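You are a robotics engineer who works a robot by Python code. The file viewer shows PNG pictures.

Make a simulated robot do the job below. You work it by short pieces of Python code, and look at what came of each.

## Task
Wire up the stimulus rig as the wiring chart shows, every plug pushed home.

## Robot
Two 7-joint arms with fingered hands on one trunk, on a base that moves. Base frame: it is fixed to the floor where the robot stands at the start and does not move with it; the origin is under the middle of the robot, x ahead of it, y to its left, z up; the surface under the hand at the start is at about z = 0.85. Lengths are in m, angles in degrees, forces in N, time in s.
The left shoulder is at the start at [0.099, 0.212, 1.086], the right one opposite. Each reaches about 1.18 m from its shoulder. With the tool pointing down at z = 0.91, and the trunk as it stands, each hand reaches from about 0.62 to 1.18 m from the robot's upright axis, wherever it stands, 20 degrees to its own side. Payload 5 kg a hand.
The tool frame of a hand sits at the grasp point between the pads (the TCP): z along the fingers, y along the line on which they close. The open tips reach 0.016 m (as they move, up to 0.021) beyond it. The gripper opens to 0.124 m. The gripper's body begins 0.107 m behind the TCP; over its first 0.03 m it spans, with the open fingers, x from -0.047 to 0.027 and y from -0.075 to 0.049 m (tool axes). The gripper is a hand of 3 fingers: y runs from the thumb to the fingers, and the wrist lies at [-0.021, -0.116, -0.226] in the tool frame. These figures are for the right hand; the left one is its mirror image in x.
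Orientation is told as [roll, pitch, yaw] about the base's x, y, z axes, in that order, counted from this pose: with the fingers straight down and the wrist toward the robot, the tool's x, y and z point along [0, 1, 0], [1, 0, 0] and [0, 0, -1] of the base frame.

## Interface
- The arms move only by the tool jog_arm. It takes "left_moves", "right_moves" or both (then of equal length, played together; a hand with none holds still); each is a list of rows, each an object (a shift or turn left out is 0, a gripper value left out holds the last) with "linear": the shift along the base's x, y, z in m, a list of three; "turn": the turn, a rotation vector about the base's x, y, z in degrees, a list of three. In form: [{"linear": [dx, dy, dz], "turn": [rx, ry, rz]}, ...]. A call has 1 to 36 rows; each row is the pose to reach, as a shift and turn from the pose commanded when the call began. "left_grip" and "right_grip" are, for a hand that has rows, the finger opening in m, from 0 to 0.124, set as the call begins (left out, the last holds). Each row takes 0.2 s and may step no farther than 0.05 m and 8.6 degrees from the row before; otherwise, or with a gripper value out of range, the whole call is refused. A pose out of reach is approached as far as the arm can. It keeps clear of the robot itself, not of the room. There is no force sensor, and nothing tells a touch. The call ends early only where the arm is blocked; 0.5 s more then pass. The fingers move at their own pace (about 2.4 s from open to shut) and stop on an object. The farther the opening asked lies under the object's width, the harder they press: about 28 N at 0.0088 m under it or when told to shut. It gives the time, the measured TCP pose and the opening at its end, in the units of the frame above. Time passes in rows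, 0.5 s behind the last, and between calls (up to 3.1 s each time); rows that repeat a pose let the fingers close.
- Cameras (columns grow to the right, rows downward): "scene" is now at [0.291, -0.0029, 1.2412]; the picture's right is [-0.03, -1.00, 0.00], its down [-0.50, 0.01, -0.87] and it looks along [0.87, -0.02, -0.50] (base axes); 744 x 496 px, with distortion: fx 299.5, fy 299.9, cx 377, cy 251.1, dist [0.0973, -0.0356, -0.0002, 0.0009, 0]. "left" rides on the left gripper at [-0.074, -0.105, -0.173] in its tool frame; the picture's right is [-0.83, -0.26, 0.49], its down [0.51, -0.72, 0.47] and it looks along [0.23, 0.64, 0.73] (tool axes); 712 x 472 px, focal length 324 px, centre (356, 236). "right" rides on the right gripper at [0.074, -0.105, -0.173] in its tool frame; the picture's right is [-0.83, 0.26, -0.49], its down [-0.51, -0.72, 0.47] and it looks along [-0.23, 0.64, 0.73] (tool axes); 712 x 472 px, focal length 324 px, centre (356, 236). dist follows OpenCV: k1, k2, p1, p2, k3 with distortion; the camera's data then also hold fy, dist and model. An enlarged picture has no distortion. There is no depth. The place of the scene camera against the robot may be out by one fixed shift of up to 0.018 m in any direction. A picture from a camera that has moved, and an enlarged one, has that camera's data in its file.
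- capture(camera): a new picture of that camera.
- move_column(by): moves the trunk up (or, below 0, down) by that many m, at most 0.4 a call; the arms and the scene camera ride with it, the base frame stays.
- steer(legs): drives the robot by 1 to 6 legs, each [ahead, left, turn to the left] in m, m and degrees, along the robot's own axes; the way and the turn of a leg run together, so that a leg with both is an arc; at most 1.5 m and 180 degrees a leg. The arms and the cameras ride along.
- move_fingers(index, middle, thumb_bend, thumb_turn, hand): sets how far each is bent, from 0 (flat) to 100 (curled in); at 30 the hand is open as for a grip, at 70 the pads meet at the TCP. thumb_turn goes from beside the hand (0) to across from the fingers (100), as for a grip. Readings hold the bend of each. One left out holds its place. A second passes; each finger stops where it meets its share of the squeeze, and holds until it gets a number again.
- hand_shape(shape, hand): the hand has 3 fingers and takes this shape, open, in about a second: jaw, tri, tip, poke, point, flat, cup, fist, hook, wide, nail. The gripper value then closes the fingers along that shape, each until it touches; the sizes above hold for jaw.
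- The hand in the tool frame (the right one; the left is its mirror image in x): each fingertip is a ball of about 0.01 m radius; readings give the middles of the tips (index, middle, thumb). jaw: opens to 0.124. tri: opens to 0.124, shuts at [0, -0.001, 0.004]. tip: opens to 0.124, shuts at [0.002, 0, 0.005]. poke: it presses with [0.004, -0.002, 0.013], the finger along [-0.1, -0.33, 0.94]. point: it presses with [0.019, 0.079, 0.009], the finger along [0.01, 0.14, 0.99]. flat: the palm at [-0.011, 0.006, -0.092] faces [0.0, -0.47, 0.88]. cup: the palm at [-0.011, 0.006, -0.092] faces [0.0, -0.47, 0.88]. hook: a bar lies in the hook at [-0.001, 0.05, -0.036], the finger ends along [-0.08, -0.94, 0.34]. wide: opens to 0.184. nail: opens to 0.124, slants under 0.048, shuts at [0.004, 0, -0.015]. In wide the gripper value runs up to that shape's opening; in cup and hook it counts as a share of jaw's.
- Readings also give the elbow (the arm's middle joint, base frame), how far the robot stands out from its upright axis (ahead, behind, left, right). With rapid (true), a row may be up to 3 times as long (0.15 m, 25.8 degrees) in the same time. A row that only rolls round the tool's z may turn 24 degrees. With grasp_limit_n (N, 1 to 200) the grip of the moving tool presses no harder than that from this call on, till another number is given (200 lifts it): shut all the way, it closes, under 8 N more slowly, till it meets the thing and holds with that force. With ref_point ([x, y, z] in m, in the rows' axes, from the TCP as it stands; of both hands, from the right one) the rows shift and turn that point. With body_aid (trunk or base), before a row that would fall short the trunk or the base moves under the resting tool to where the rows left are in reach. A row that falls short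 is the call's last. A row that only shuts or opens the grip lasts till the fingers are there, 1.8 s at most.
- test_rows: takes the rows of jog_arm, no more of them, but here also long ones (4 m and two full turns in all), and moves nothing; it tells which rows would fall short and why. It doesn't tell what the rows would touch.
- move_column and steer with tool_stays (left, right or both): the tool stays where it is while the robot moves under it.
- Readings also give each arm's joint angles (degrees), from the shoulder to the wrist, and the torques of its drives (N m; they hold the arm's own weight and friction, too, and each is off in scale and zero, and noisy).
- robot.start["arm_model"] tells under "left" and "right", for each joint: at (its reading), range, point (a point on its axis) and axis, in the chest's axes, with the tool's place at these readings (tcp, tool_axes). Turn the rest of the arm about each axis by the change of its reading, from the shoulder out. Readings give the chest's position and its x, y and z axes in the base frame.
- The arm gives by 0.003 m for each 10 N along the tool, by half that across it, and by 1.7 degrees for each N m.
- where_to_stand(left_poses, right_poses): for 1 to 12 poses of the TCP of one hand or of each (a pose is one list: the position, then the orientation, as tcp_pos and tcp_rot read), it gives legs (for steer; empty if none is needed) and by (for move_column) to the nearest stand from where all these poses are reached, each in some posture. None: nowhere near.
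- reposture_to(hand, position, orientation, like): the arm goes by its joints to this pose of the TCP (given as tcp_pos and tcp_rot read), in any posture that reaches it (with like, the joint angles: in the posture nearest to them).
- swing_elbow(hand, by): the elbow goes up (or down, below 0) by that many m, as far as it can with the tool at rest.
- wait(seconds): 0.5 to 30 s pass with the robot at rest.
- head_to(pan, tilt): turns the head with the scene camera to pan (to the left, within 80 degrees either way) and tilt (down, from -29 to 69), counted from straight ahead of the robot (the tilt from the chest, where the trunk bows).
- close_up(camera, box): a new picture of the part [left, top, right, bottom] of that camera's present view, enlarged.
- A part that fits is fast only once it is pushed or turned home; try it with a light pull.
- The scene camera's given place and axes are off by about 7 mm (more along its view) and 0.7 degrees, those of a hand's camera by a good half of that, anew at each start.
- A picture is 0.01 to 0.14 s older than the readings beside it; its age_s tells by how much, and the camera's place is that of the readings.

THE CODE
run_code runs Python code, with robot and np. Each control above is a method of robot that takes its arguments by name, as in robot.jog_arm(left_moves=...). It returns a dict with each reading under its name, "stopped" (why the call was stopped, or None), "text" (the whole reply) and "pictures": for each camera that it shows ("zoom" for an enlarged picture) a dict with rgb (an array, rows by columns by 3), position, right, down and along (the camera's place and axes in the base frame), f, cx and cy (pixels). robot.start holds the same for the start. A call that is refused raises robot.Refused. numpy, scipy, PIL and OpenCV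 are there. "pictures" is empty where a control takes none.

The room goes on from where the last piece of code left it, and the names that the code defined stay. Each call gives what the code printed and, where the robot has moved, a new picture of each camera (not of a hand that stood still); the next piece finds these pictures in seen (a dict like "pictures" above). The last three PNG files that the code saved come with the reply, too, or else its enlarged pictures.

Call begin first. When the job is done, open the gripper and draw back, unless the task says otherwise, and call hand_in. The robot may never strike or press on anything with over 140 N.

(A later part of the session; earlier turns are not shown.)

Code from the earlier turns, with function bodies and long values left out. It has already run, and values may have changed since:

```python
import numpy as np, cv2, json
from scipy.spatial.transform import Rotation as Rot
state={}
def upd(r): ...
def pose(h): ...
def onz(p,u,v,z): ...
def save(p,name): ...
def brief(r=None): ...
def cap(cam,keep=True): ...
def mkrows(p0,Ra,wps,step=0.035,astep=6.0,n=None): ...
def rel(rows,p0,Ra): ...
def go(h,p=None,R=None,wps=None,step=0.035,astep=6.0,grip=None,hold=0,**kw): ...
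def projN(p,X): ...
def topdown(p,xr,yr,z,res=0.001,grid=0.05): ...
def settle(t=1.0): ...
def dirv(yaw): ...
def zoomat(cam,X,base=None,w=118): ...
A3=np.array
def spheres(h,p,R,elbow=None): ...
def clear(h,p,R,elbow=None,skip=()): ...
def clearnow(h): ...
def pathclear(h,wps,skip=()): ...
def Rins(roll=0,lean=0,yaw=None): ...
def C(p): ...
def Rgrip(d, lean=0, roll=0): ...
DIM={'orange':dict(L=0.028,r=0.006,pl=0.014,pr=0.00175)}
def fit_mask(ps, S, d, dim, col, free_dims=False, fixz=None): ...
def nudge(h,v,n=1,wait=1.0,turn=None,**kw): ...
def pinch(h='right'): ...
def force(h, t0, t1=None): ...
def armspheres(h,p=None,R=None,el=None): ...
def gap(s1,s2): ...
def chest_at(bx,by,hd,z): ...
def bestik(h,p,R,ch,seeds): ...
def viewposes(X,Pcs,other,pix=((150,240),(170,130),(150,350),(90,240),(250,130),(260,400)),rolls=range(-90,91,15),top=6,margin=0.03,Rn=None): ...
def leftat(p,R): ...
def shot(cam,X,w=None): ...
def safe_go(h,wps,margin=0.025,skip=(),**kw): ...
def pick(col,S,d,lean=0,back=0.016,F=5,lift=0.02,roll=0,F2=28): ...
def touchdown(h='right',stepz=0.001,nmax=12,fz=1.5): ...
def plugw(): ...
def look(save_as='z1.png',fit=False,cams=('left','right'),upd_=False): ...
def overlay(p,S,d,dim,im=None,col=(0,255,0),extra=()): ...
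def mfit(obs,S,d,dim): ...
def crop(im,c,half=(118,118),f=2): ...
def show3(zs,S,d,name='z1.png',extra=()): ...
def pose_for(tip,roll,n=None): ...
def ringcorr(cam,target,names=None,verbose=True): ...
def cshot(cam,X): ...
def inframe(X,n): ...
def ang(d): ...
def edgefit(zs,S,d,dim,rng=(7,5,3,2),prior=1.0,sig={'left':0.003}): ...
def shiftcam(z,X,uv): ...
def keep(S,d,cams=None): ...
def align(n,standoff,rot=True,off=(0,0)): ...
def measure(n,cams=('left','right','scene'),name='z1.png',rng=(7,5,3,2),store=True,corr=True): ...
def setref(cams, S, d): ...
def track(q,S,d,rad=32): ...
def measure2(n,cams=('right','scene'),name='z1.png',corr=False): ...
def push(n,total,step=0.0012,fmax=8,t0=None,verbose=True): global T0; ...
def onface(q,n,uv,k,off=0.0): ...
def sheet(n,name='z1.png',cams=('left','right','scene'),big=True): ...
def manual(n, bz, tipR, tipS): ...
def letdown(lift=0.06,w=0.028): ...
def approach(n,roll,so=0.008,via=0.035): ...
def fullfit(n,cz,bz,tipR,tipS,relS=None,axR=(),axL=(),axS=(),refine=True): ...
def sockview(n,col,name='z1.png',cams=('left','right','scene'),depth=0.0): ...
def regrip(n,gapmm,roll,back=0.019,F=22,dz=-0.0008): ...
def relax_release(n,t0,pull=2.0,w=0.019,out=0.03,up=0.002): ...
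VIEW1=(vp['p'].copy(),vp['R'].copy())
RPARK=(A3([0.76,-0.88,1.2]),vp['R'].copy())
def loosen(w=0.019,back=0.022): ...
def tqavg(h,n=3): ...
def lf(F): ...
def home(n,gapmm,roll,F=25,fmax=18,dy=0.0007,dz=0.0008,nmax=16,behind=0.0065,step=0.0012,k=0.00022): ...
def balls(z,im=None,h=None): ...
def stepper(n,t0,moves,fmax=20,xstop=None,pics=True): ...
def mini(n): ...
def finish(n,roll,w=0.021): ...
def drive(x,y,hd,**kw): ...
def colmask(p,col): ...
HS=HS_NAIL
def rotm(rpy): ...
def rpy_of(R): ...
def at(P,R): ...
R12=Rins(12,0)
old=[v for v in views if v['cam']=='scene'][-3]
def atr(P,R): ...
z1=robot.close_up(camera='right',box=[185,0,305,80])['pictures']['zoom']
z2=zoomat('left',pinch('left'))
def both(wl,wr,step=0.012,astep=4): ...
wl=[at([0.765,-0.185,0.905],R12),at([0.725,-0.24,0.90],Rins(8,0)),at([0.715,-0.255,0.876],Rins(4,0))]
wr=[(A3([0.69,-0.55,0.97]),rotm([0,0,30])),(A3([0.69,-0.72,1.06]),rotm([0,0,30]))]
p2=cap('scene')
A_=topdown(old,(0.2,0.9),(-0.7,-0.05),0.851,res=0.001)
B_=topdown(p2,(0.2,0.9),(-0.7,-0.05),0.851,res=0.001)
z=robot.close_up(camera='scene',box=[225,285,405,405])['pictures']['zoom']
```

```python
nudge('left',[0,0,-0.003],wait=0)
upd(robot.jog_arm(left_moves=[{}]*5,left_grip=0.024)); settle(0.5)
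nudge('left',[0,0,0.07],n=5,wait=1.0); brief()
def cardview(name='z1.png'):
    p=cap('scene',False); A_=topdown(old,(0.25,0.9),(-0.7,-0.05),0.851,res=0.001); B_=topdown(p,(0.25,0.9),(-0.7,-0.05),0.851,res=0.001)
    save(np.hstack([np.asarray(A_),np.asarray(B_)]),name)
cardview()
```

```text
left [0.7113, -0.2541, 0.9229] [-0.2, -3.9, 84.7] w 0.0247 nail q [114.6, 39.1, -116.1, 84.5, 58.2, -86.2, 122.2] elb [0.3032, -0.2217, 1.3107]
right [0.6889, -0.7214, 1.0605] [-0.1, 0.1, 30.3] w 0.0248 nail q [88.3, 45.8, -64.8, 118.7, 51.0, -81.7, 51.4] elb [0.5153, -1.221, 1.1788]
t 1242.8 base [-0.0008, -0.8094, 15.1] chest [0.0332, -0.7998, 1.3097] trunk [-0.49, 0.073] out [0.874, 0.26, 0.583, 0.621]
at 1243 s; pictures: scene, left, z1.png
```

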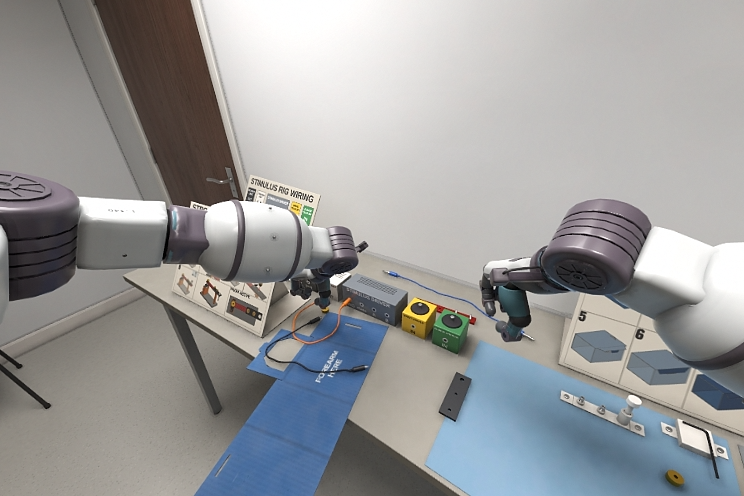

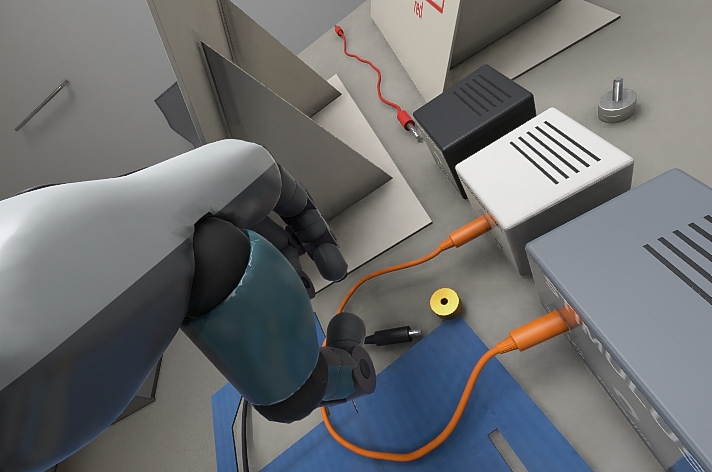

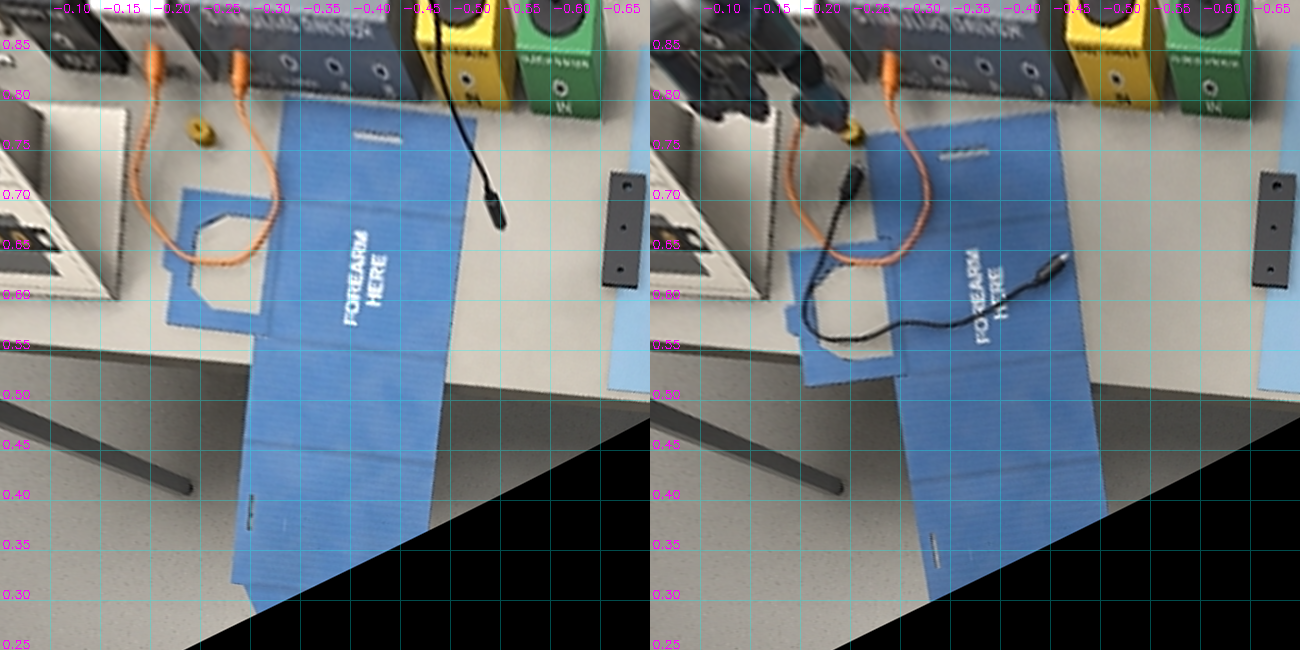

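```python
Rr=Rins(0,0,5)
wps=[at([0.715,-0.30,0.945],Rins(0,0)),at([0.715,-0.385,0.93],Rr),at([0.715,-0.39,0.872],Rr)]
safe_go('left',wps,step=0.015,skip=('table',),grip=0.03); settle(1.5)
print(state['left_fingertips'])
touchdown('left',stepz=0.0015,nmax=14,fz=2.0)
CC=A3([0.5025,-0.4655,0])
def cardturn(deg,c=CC,shift=(0,0,0),n=8):
    p,R=pose('left'); rows=[]
    for i in range(1,n+1):
        a=deg*i/n; Rz=Rot.from_euler('z',a,degrees=True).as_matrix(); v=Rz@(p-c)+c-p+A3(shift)*i/n; v[2]=0
        rows.append({'linear':[float(x) for x in v],'turn':[0,0,float(a)]})
    r=upd(robot.jog_arm(left_moves=rows)); 
    if r.get('stopped'): print(r['stopped'])
t0=tqavg('left',2)
cardturn(-5); print(force('left',t0,tqavg('left',2)),pinch('left')); cardview()
```

```text
[[-0.0039, 0.0254, -0.0139], [0.0127, -0.004, -0.057], [-0.0025, -0.0259, -0.0153]]
touch at [ 0.7131 -0.3879  0.8628] [1.  0.8 2.2]
[ 0.4455  0.8138 -0.7877] [ 0.7185 -0.4059  0.8622]
at 1257 s; pictures: scene, left, z1.png
```

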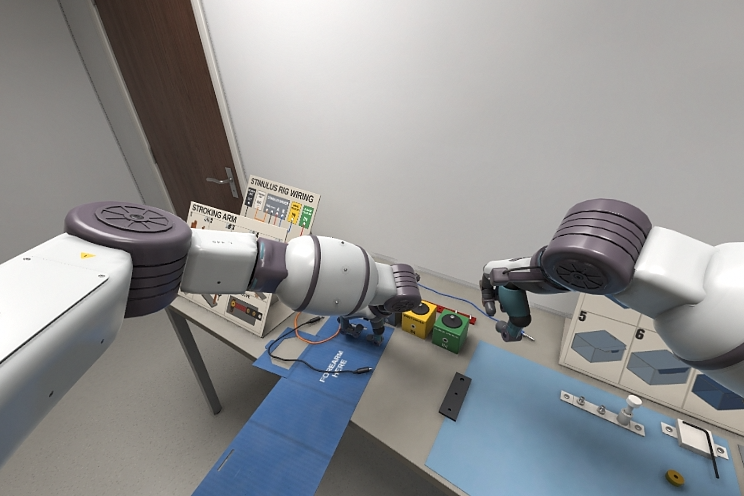

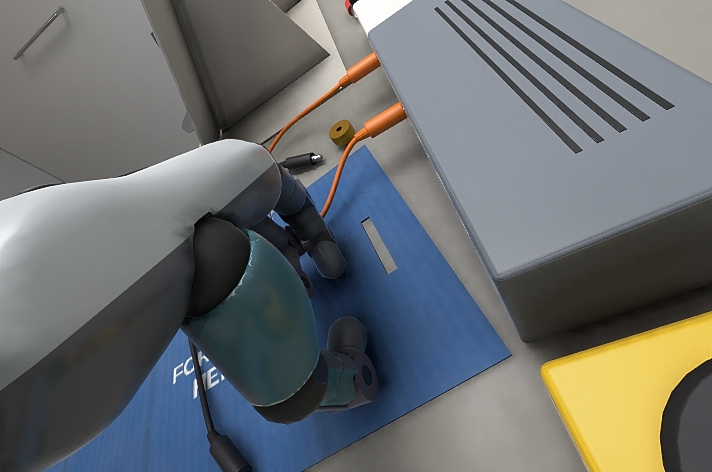

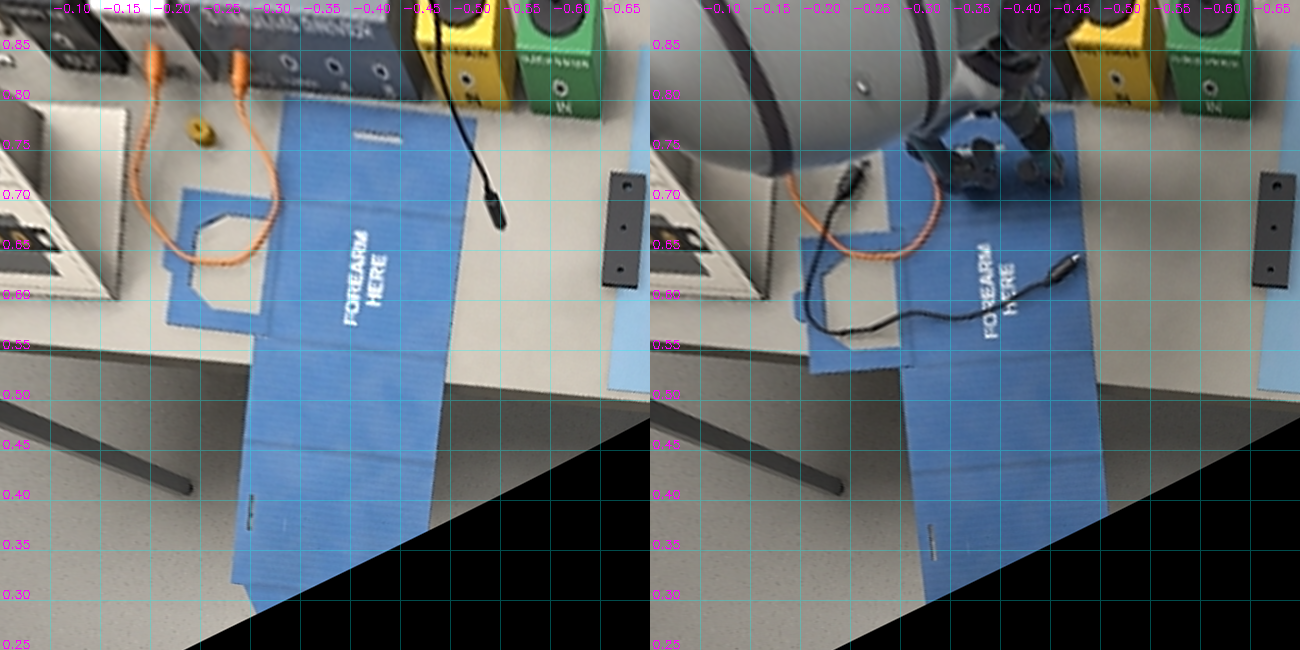

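```python
nudge('left',[0,0,-0.0005],wait=0)
cardturn(-5); print(force('left',t0,tqavg('left',2)),pinch('left'))
cardturn(-5); print(force('left',t0,tqavg('left',2)),pinch('left')); cardview()
```

```text
[ 0.2044  0.3998 -0.2155] [ 0.7251 -0.426   0.8638]
[ 0.5567  0.8936 -0.9744] [ 0.7277 -0.4442  0.8633]
at 1264 s; pictures: scene, left, z1.png
```

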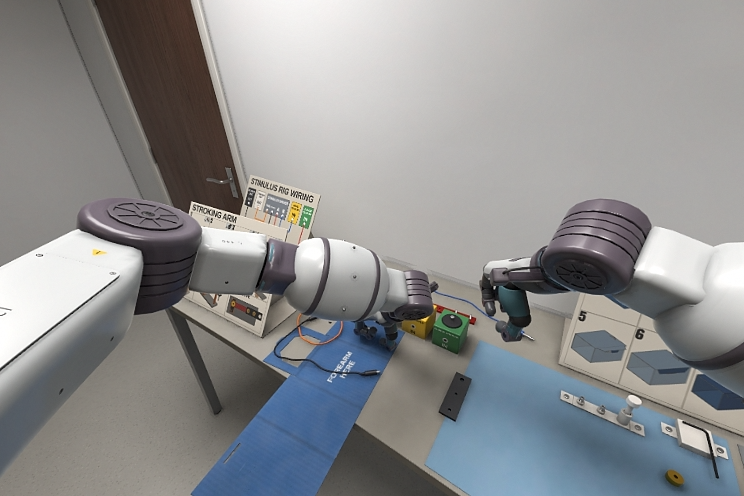

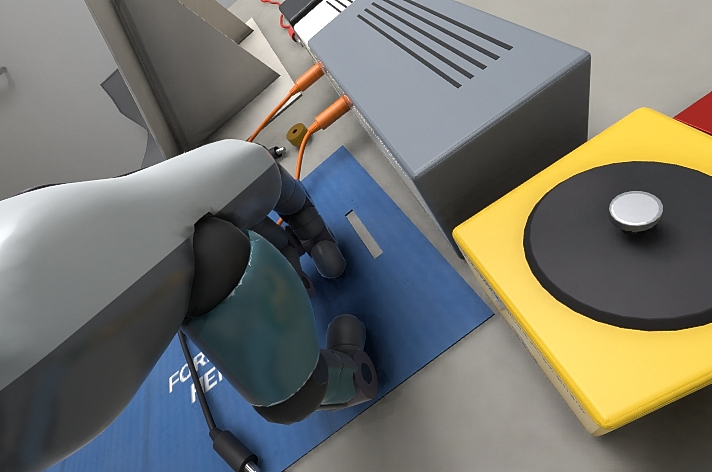

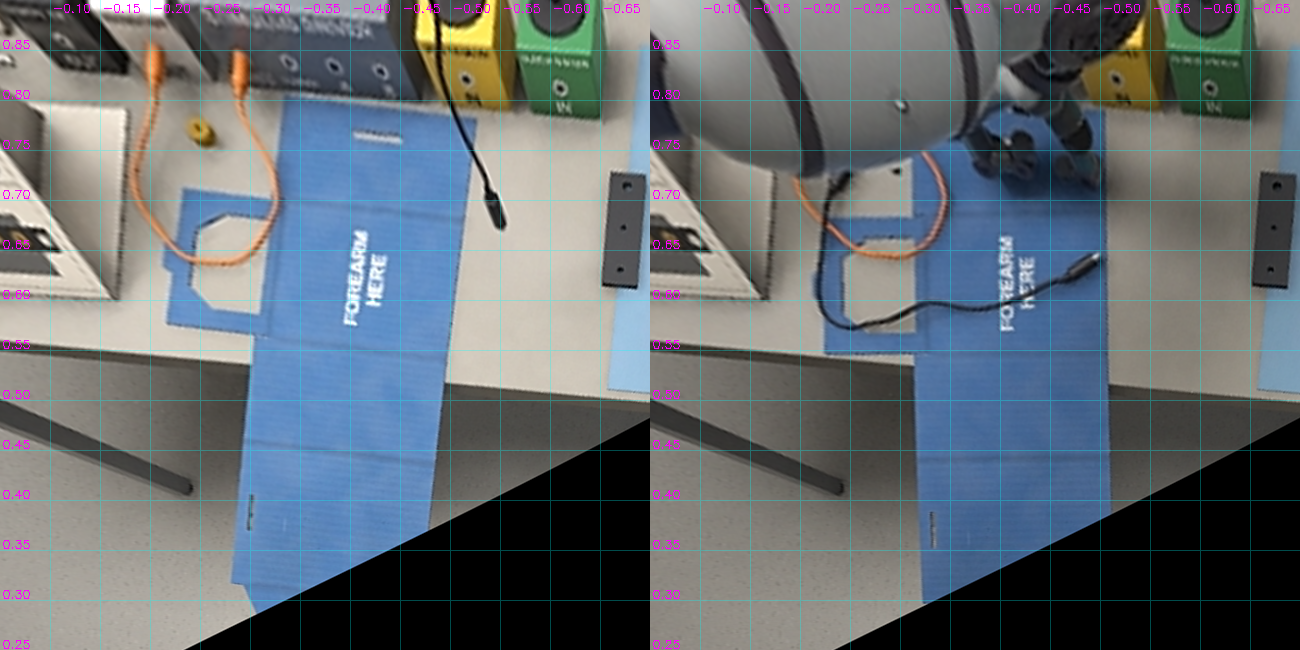

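```python
nudge('left',[0,0,-0.0005],wait=0,turn=[2,0,0])
nudge('left',[0.003,-0.022,0],n=8,wait=0,turn=[0,0,-5])
nudge('left',[0.006,-0.002,0],n=3,wait=0)
print(force('left',t0,tqavg('left',2)),pinch('left'))
nudge('left',[0,0,0.012],n=3,wait=0); nudge('left',[-0.01,0.03,0.10],n=5,wait=1.0); cardview(); brief()
```

```text
[-0.7393 -0.1574 -0.4698] [ 0.735  -0.4708  0.8629]
left [0.7218, -0.439, 0.9575] [0.3, -2.1, 75.3] w 0.0309 nail q [116.7, 29.0, -113.6, 92.5, 62.0, -92.1, 127.0] elb [0.3589, -0.2803, 1.3293]
right [0.6883, -0.7223, 1.0604] [-0.1, 0.1, 30.3] w 0.0248 nail q [88.2, 45.8, -64.9, 118.6, 51.0, -81.6, 51.4] elb [0.515, -1.2191, 1.1794]
t 1272.0 base [-0.0008, -0.8094, 15.1] chest [0.0345, -0.8002, 1.3103] trunk [-0.49, 0.073] out [0.845, 0.26, 0.507, 0.621]
at 1272 s; pictures: scene, left, z1.png
```

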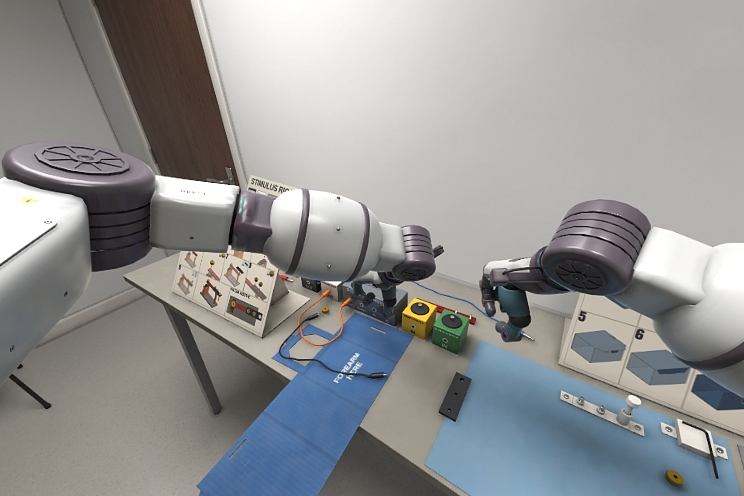

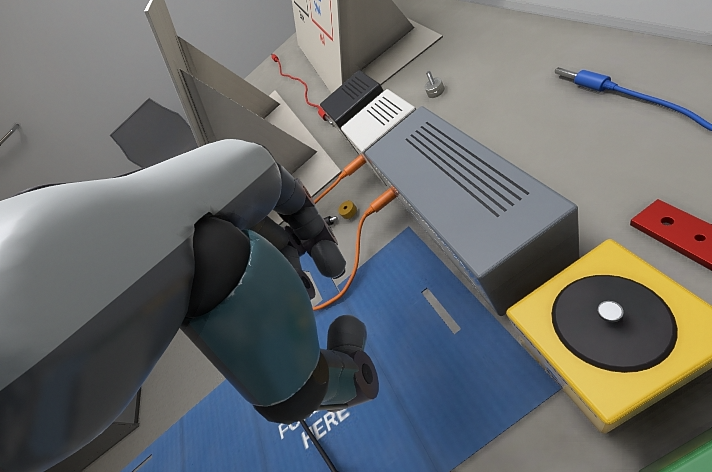

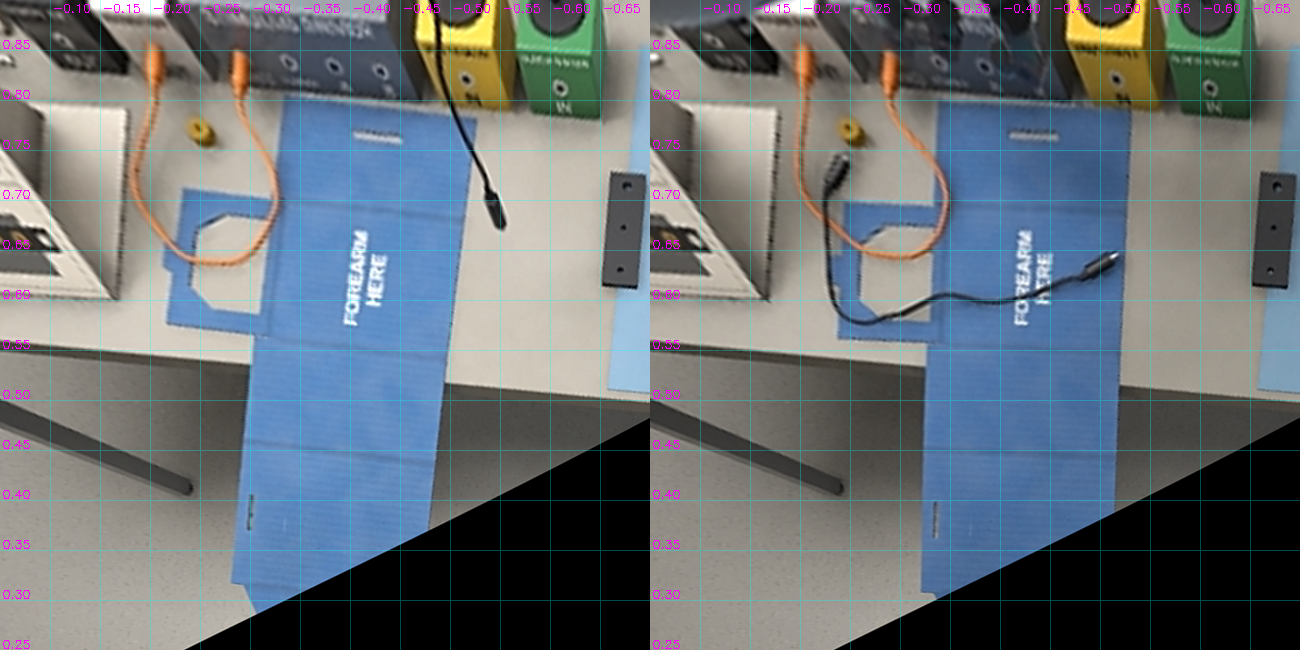

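```python
safe_go('right',[RPARK],step=0.03); 
d0=dirv(-60); Rg=Rgrip(d0); Xp=A3([0.635,-0.50,0.857])
safe_go('left',[at(Xp-d0*0.025+A3([0,0,0.075]),Rg)],step=0.02,skip=('table',)); settle(1.5); brief()
zc=0.850+0.0015+0.0058
b=cap('left',False); z=zoomat('left',Xp,b); save(z,'z0.png')
```

```text
left [0.6218, -0.4753, 0.9164] [0.2, -0.3, 29.8] w 0.0309 nail q [118.8, 43.7, -120.7, 116.8, 43.1, -69.0, 103.9] elb [0.2679, -0.1987, 1.3354]
right [0.7612, -0.877, 1.2006] [-36.6, -49.2, 93.5] w 0.0248 nail q [49.4, 70.1, -24.9, 113.7, 140.9, -20.5, -85.8] elb [0.3343, -1.3961, 1.1595]
t 1279.4 base [-0.0008, -0.8094, 15.1] chest [0.0336, -0.7998, 1.3082] trunk [-0.49, 0.073] out [0.767, 0.26, 0.61, 0.748]
at 1279 s; pictures: scene, right, left, z0.png
```

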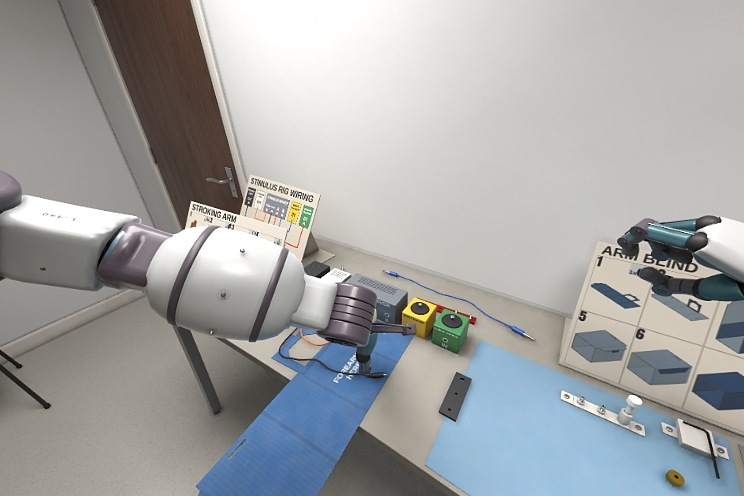

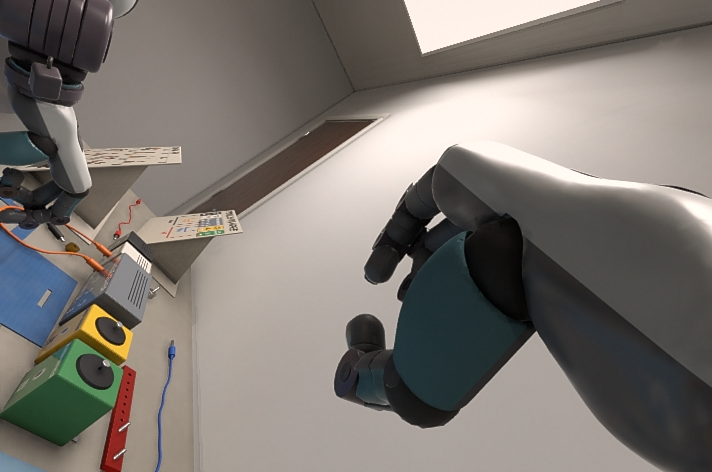

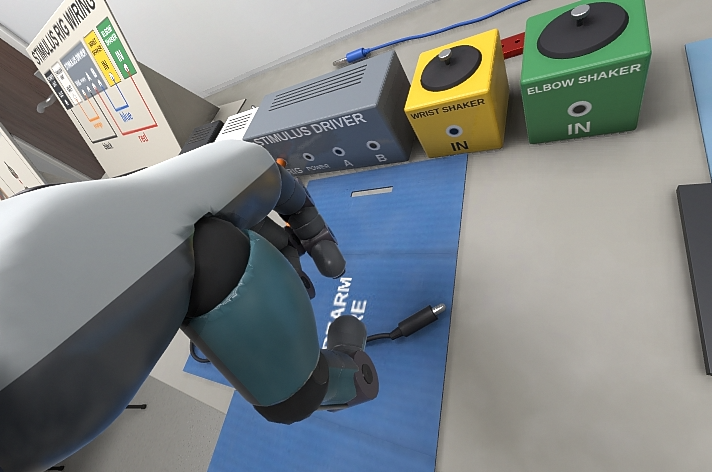

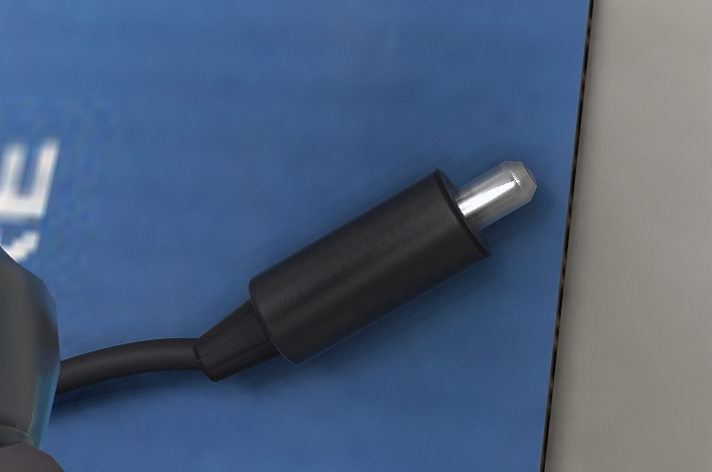

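```python
def byhand(z,tip,relief,col,zc):
    dim=DIM[col]; a=onz(C(z),*tip,zc); b=onz(C(z),*relief,zc); d=a-b; Ln=np.linalg.norm(d); d/=Ln
    tot=dim['pl']+dim['L']+dim['rl']; S=(a+b)/2+d*(tot/2-dim['pl'])
    print('len',round(Ln,4),'want',round(tot,4),S,'yaw',round(np.degrees(np.arctan2(d[1],d[0])),1))
    return S,d,overlay(z,S,d,dim)
S_,d_,ov=byhand(z,(527,176),(204,360),'black',zc); save(ov,'z0.png')
pick('black',S_,d_,back=0.016,F=5,F2=None,lift=0.014)
go('left',wps=[at([0.69,-0.47,0.876],Rgrip(dirv(-50))),at([0.725,-0.435,0.872],Rgrip(dirv(-40)))],step=0.008,astep=4); settle(0.5)
print(state['left_grip_width'])
letdown(lift=0.07,w=0.024); cardview(); brief()
```

```text
len 0.0465 want 0.047 [ 0.6383 -0.5136  0.8573] yaw -57.4
touch at [ 0.6276 -0.4991  0.8622] [ 0.3 -0.5  3.9]
width 0.0069 in hand [-0.0223 -0.0019 -0.0106] [-1.     -0.0053  0.0035]
0.0069
touch at [ 0.7251 -0.4348  0.8634] [0.1 0.1 3.4]
left [0.7224, -0.4296, 0.9176] [0.1, 0.0, 49.7] w 0.0246 nail q [115.8, 35.4, -116.4, 97.5, 52.6, -74.3, 108.9] elb [0.3238, -0.2423, 1.3211]
right [0.7611, -0.877, 1.2007] [-36.6, -49.2, 93.5] w 0.0248 nail q [49.2, 70.0, -24.9, 113.6, 140.9, -20.6, -85.9] elb [0.3326, -1.4008, 1.1604]
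t 1309.2 base [-0.0008, -0.8094, 15.1] chest [0.0337, -0.8, 1.3095] trunk [-0.49, 0.073] out [0.866, 0.26, 0.555, 0.748]
at 1309 s; pictures: scene, left, z0.png, z1.png
```

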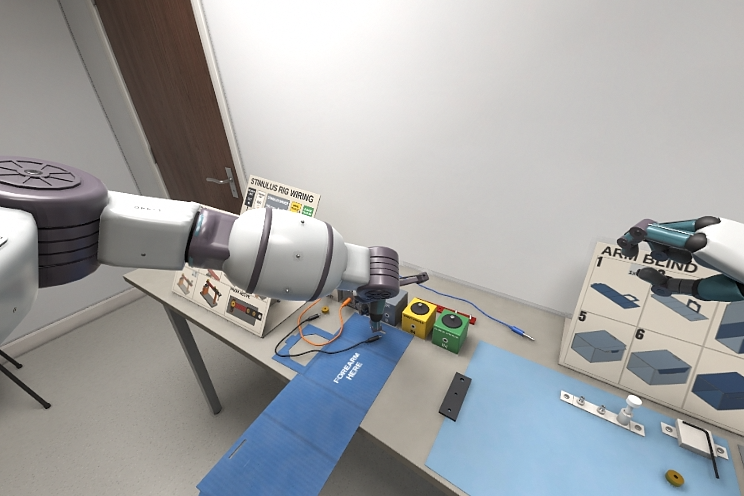

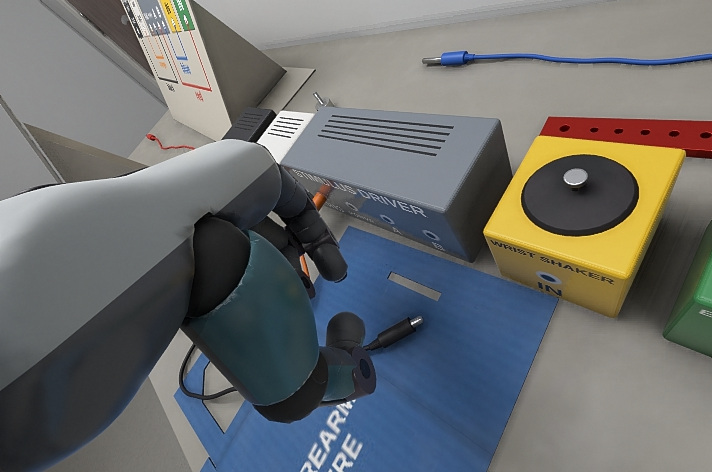

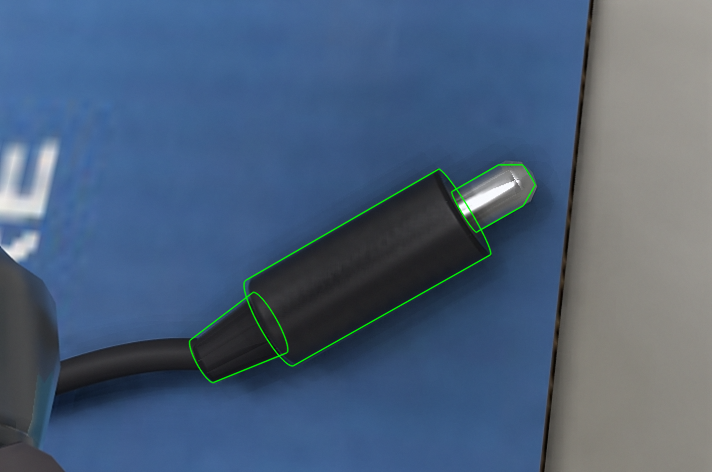

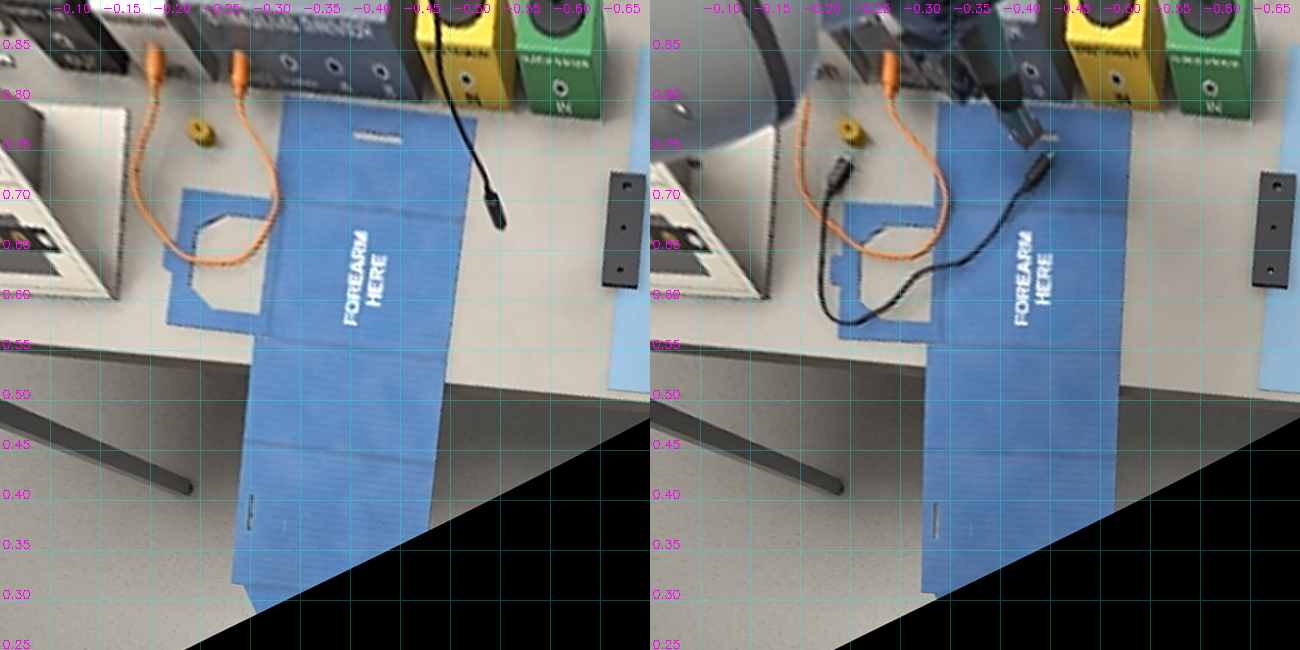

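```python
d0=dirv(-25); Rg=Rgrip(d0,0,3); Xp=A3([0.724,-0.237,0.856])
safe_go('left',[at([0.71,-0.33,0.94],Rg),at(Xp-d0*0.02+A3([0,0,0.07]),Rg)],step=0.02,skip=('table',)); settle(0.5)
safe_go('right',[(VIEW1[0]+A3([0.0,-0.01,0]),VIEW1[1])],step=0.025); settle(1.5); brief(); print(clearnow('left'),gap(armspheres('left'),armspheres('right')))
b=cap('left',False); z=zoomat('left',Xp,b); save(z,'z0.png')
```

```text
Traceback (most recent call last):
  File "code124", line 2, in <module>
    safe_go('left',[at([0.71,-0.33,0.94],Rg),at(Xp-d0*0.02+A3([0,0,0.07]),Rg)],step=0.02,skip=('table',)); settle(0.5)
    ~~~~~~~^^^^^^^^^^^^^^^^^^^^^^^^^^^^^^^^^^^^^^^^^^^^^^^^^^^^^^^^^^^^^^^^^^^^^^^^^^^^^^^^^^^^^^^^^^^^^^
  File "code49", line 10, in safe_go
    if worst[0]<margin: raise RuntimeError(f'path too tight {worst}')
                        ^^^^^^^^^^^^^^^^^^^^^^^^^^^^^^^^^^^^^^^^^^^^^
RuntimeError: path too tight (0.01, 'stroke', 9)
at 1309 s; pictures: none, as the robot has not moved
```

```python
print(HS)
for hd in (-25,-15,-5):
  for roll in (0,3,6,10):
    Rg=Rgrip(dirv(hd),0,roll)
    print(hd,roll,[clear('left',*at(Xp+A3([0,0,dz]),Rg),skip=('table',)).get('stroke') for dz in (0.006,0.03,0.07)])
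```

```text
[([0.005, 0.016, -0.015], 0.0105), ([0.003, -0.017, -0.016], 0.0105), ([-0.001, -0.046, -0.025], 0.014), ([0.005, 0.039, -0.02], 0.012), ([0.006, 0.058, -0.046], 0.013), ([-0.015, 0.038, -0.036], 0.012), ([-0.003, -0.051, -0.068], 0.017), ([-0.005, -0.05, -0.098], 0.026), ([0.007, 0.035, -0.1], 0.02), ([-0.02, 0.03, -0.105], 0.02), ([-0.01, -0.02, -0.125], 0.038), ([-0.012, -0.055, -0.15], 0.04), ([-0.018, -0.085, -0.185], 0.04), ([-0.021, -0.116, -0.226], 0.062), ([0.074, -0.11, -0.18], 0.025), ([-0.015, 0.004, -0.037], 0.012)]
-25 0 [(0.042, 9), (0.033, 9), (0.02, 9)]
-25 3 [(0.043, 9), (0.034, 9), (0.022, 9)]
-25 6 [(0.044, 9), (0.036, 9), (0.025, 9)]
-25 10 [(0.046, 9), (0.039, 9), (0.03, 9)]
-15 0 [(0.039, 9), (0.03, 9), (0.019, 9)]
-15 3 [(0.041, 9), (0.033, 9), (0.023, 9)]
-15 6 [(0.043, 9), (0.035, 9), (0.027, 9)]
-15 10 [(0.047, 9), (0.04, 9), (0.033, 9)]
-5 0 [(0.037, 9), (0.029, 9), (0.021, 9)]
-5 3 [(0.04, 9), (0.033, 9), (0.025, 9)]
-5 6 [(0.043, 9), (0.037, 9), (0.03, 9)]
-5 10 [(0.048, 9), (0.042, 9), (0.036, 9)]
at 1309 s; pictures: none, as the robot has not moved
```

```python
Rg=Rgrip(dirv(-20),0,8)
safe_go('left',[at([0.71,-0.33,0.935],Rg),at([0.712,-0.255,0.915],Rg)],step=0.02,skip=('table',)); settle(0.5)
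safe_go('right',[(VIEW1[0]+A3([0.0,-0.02,0]),VIEW1[1])],step=0.025); settle(1.5); brief(); print(clearnow('left'),gap(armspheres('left'),armspheres('right')))
b=cap('left',False); z=zoomat('left',Xp,b); save(z,'z0.png')
```

```text
left [0.7093, -0.2508, 0.8988] [-0.2, -8.1, 70.0] w 0.0246 nail q [114.2, 41.6, -119.5, 89.8, 47.8, -78.5, 117.5] elb [0.2825, -0.2099, 1.3058]
right [0.8244, -0.5954, 1.0355] [-36.6, -49.2, 93.6] w 0.0248 nail q [67.9, 39.0, -55.8, 94.5, 118.9, -6.8, -83.2] elb [0.4701, -1.1883, 1.0487]
t 1316.9 base [-0.0008, -0.8094, 15.1] chest [0.0332, -0.7994, 1.3098] trunk [-0.49, 0.073] out [0.881, 0.26, 0.601, 0.586]
{'stroke': (0.046, 9), 'table': (0.052, 1), 'boxes': (0.078, 4)} 0.15728375624904525
at 1317 s; pictures: scene, right, left, z0.png
```

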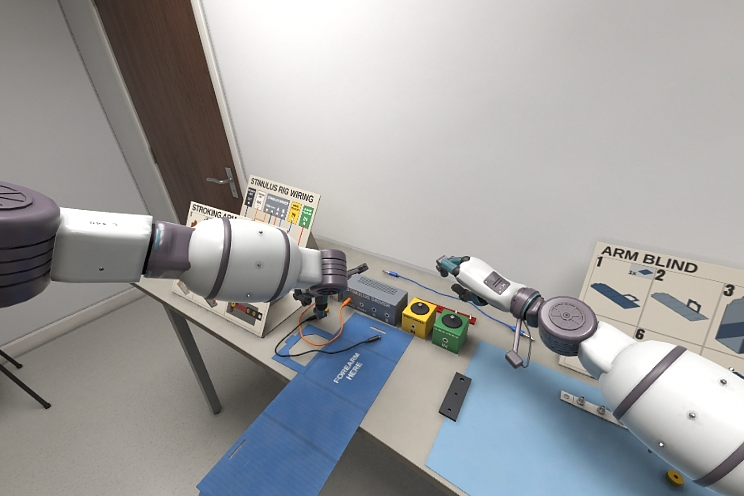

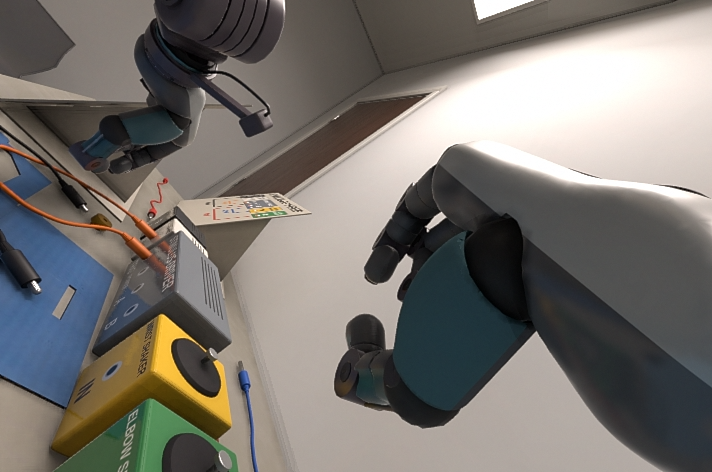

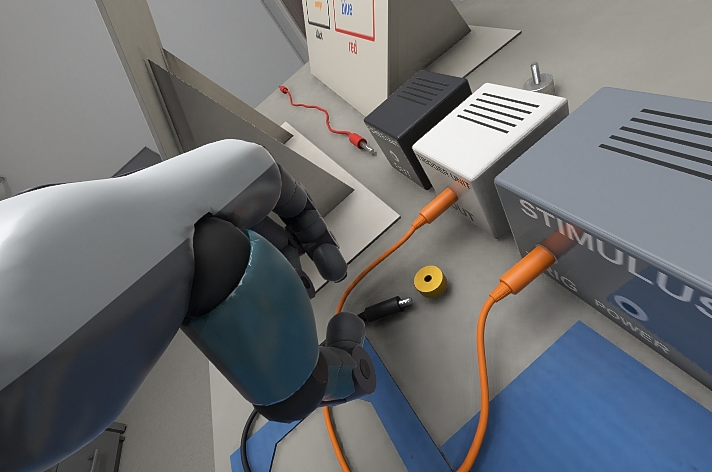

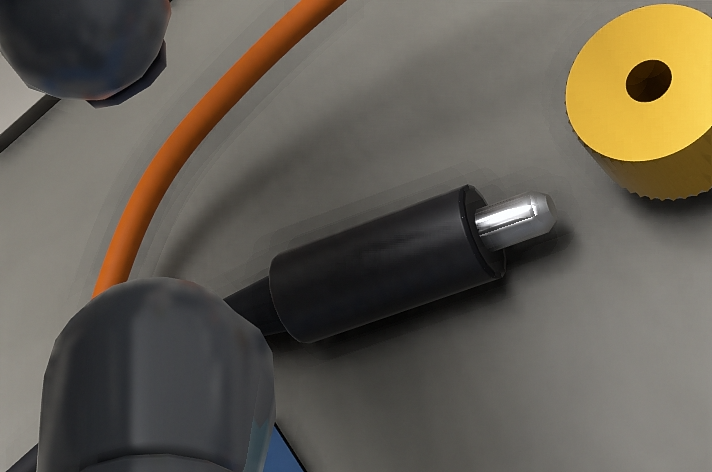

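```python
zc=0.8558
zr=zoomat('right',Xp); zs=zoomat('scene',Xp)
S_,d_,dm,e=fit_mask([z],*byhand(z,(553,212),(225,315),'black',zc)[:2],DIM['black'],'black',fixz=zc); d_[2]=0; d_/=np.linalg.norm(d_); print(S_,np.degrees(np.arctan2(d_[1],d_[0])),e)
ov=overlay(z,S_,d_,DIM['black']); ovr=overlay(zr,S_,d_,DIM['black'])
for (u,v) in [(320,0),(250,70),(180,150),(130,235),(110,285)]:
    for h in (0.852,0.857,0.862,0.867,0.872):
        X=onz(C(z),u,v,h); uv=projN(C(zr),X); cv2.circle(ovr,(int(uv[0]),int(uv[1])),2,(0,255,255) if h!=0.862 else (255,0,255),-1)
    print([np.round(onz(C(z),u,v,h),3) for h in (0.852,0.862)])
save(np.hstack([ov,ovr]),'z0.png')
```

```text
len 0.0462 want 0.047 [ 0.7367 -0.251   0.8558] yaw -31.4
[ 0.7364 -0.251   0.8558] -28.549093948336772 0.2847394773092311
[array([ 0.742, -0.199,  0.852]), array([ 0.742, -0.208,  0.862])]
[array([ 0.728, -0.199,  0.852]), array([ 0.728, -0.209,  0.862])]
[array([ 0.713, -0.201,  0.852]), array([ 0.714, -0.21 ,  0.862])]
[array([ 0.7  , -0.206,  0.852]), array([ 0.702, -0.215,  0.862])]
[array([ 0.694, -0.21 ,  0.852]), array([ 0.696, -0.219,  0.862])]
at 1317 s; pictures: z0.png
```

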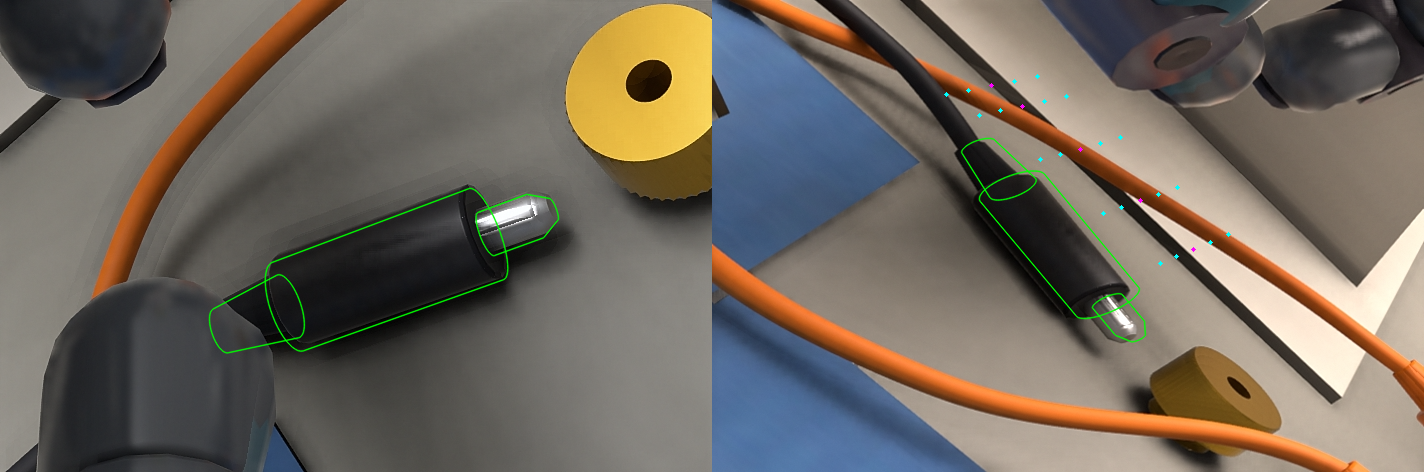

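```python
pick('black',S_,d_,back=0.016,F=5,F2=None,lift=0.007,roll=5)
z1=zoomat('left',pinch('left')); z2=zoomat('right',pinch('left')); save(np.hstack([z1['rgb'],z2['rgb']]),'z0.png')
```

```text
touch at [ 0.7236 -0.2422  0.8609] [-0.6 -1.3  2.1]
width 0.0034 in hand [-0.0196 -0.0029 -0.0099] [-1.      0.0026  0.0002]
at 1329 s; pictures: scene, left, z0.png
```

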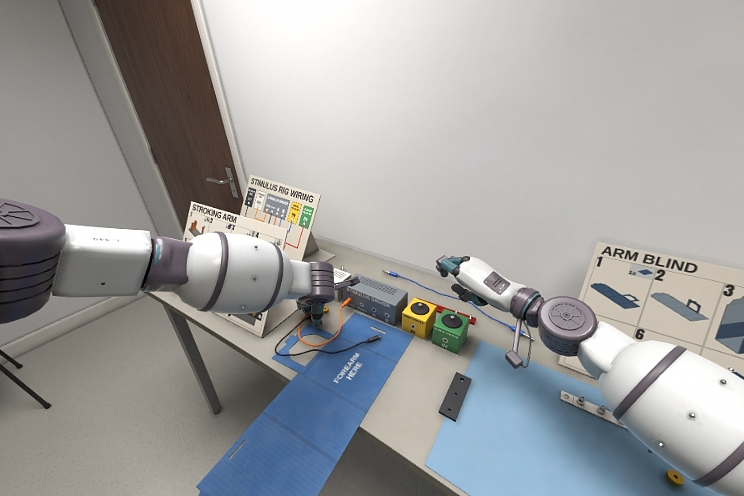

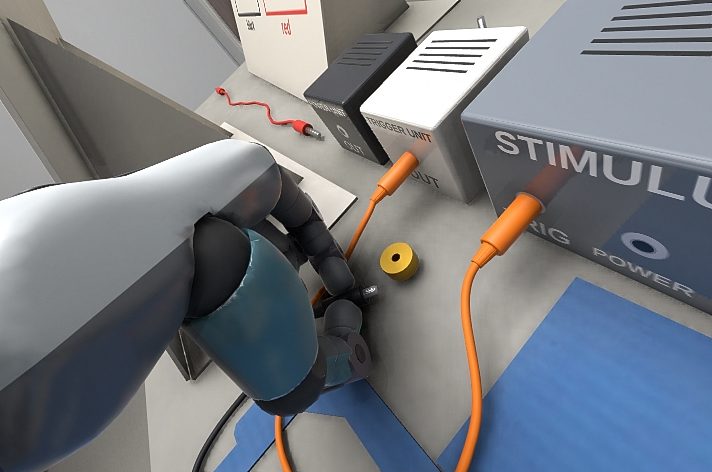

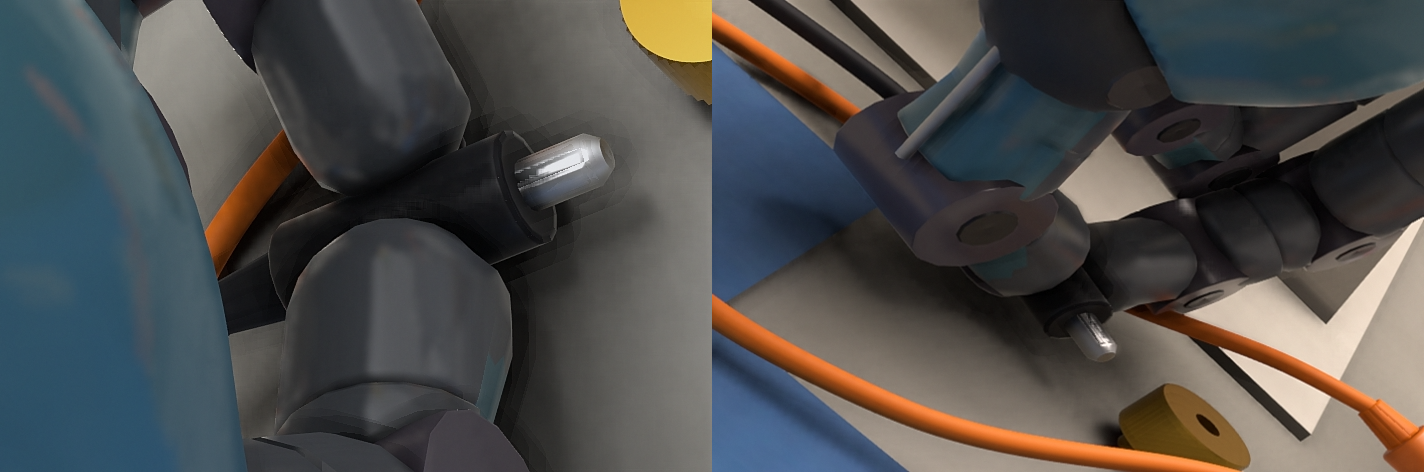

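```python
go('left',wps=[at([0.722,-0.262,0.869],Rgrip(dirv(-22),0,3)),at([0.722,-0.277,0.867],Rgrip(dirv(-15),0,0))],step=0.006,astep=3); settle(0.5)
print(state['left_grip_width'])
letdown(lift=0.055,w=0.022); 
nudge('left',[-0.008,0,0],n=2,wait=1.0)
Xp=A3([0.722,-0.277,0.856]); z=zoomat('left',Xp); zr=zoomat('right',Xp); save(np.hstack([z['rgb'],zr['rgb']]),'z0.png')
```

```text
0.0034
touch at [ 0.7234 -0.2766  0.8612] [1.2 0.7 2. ]
at 1343 s; pictures: scene, left, z0.png
```

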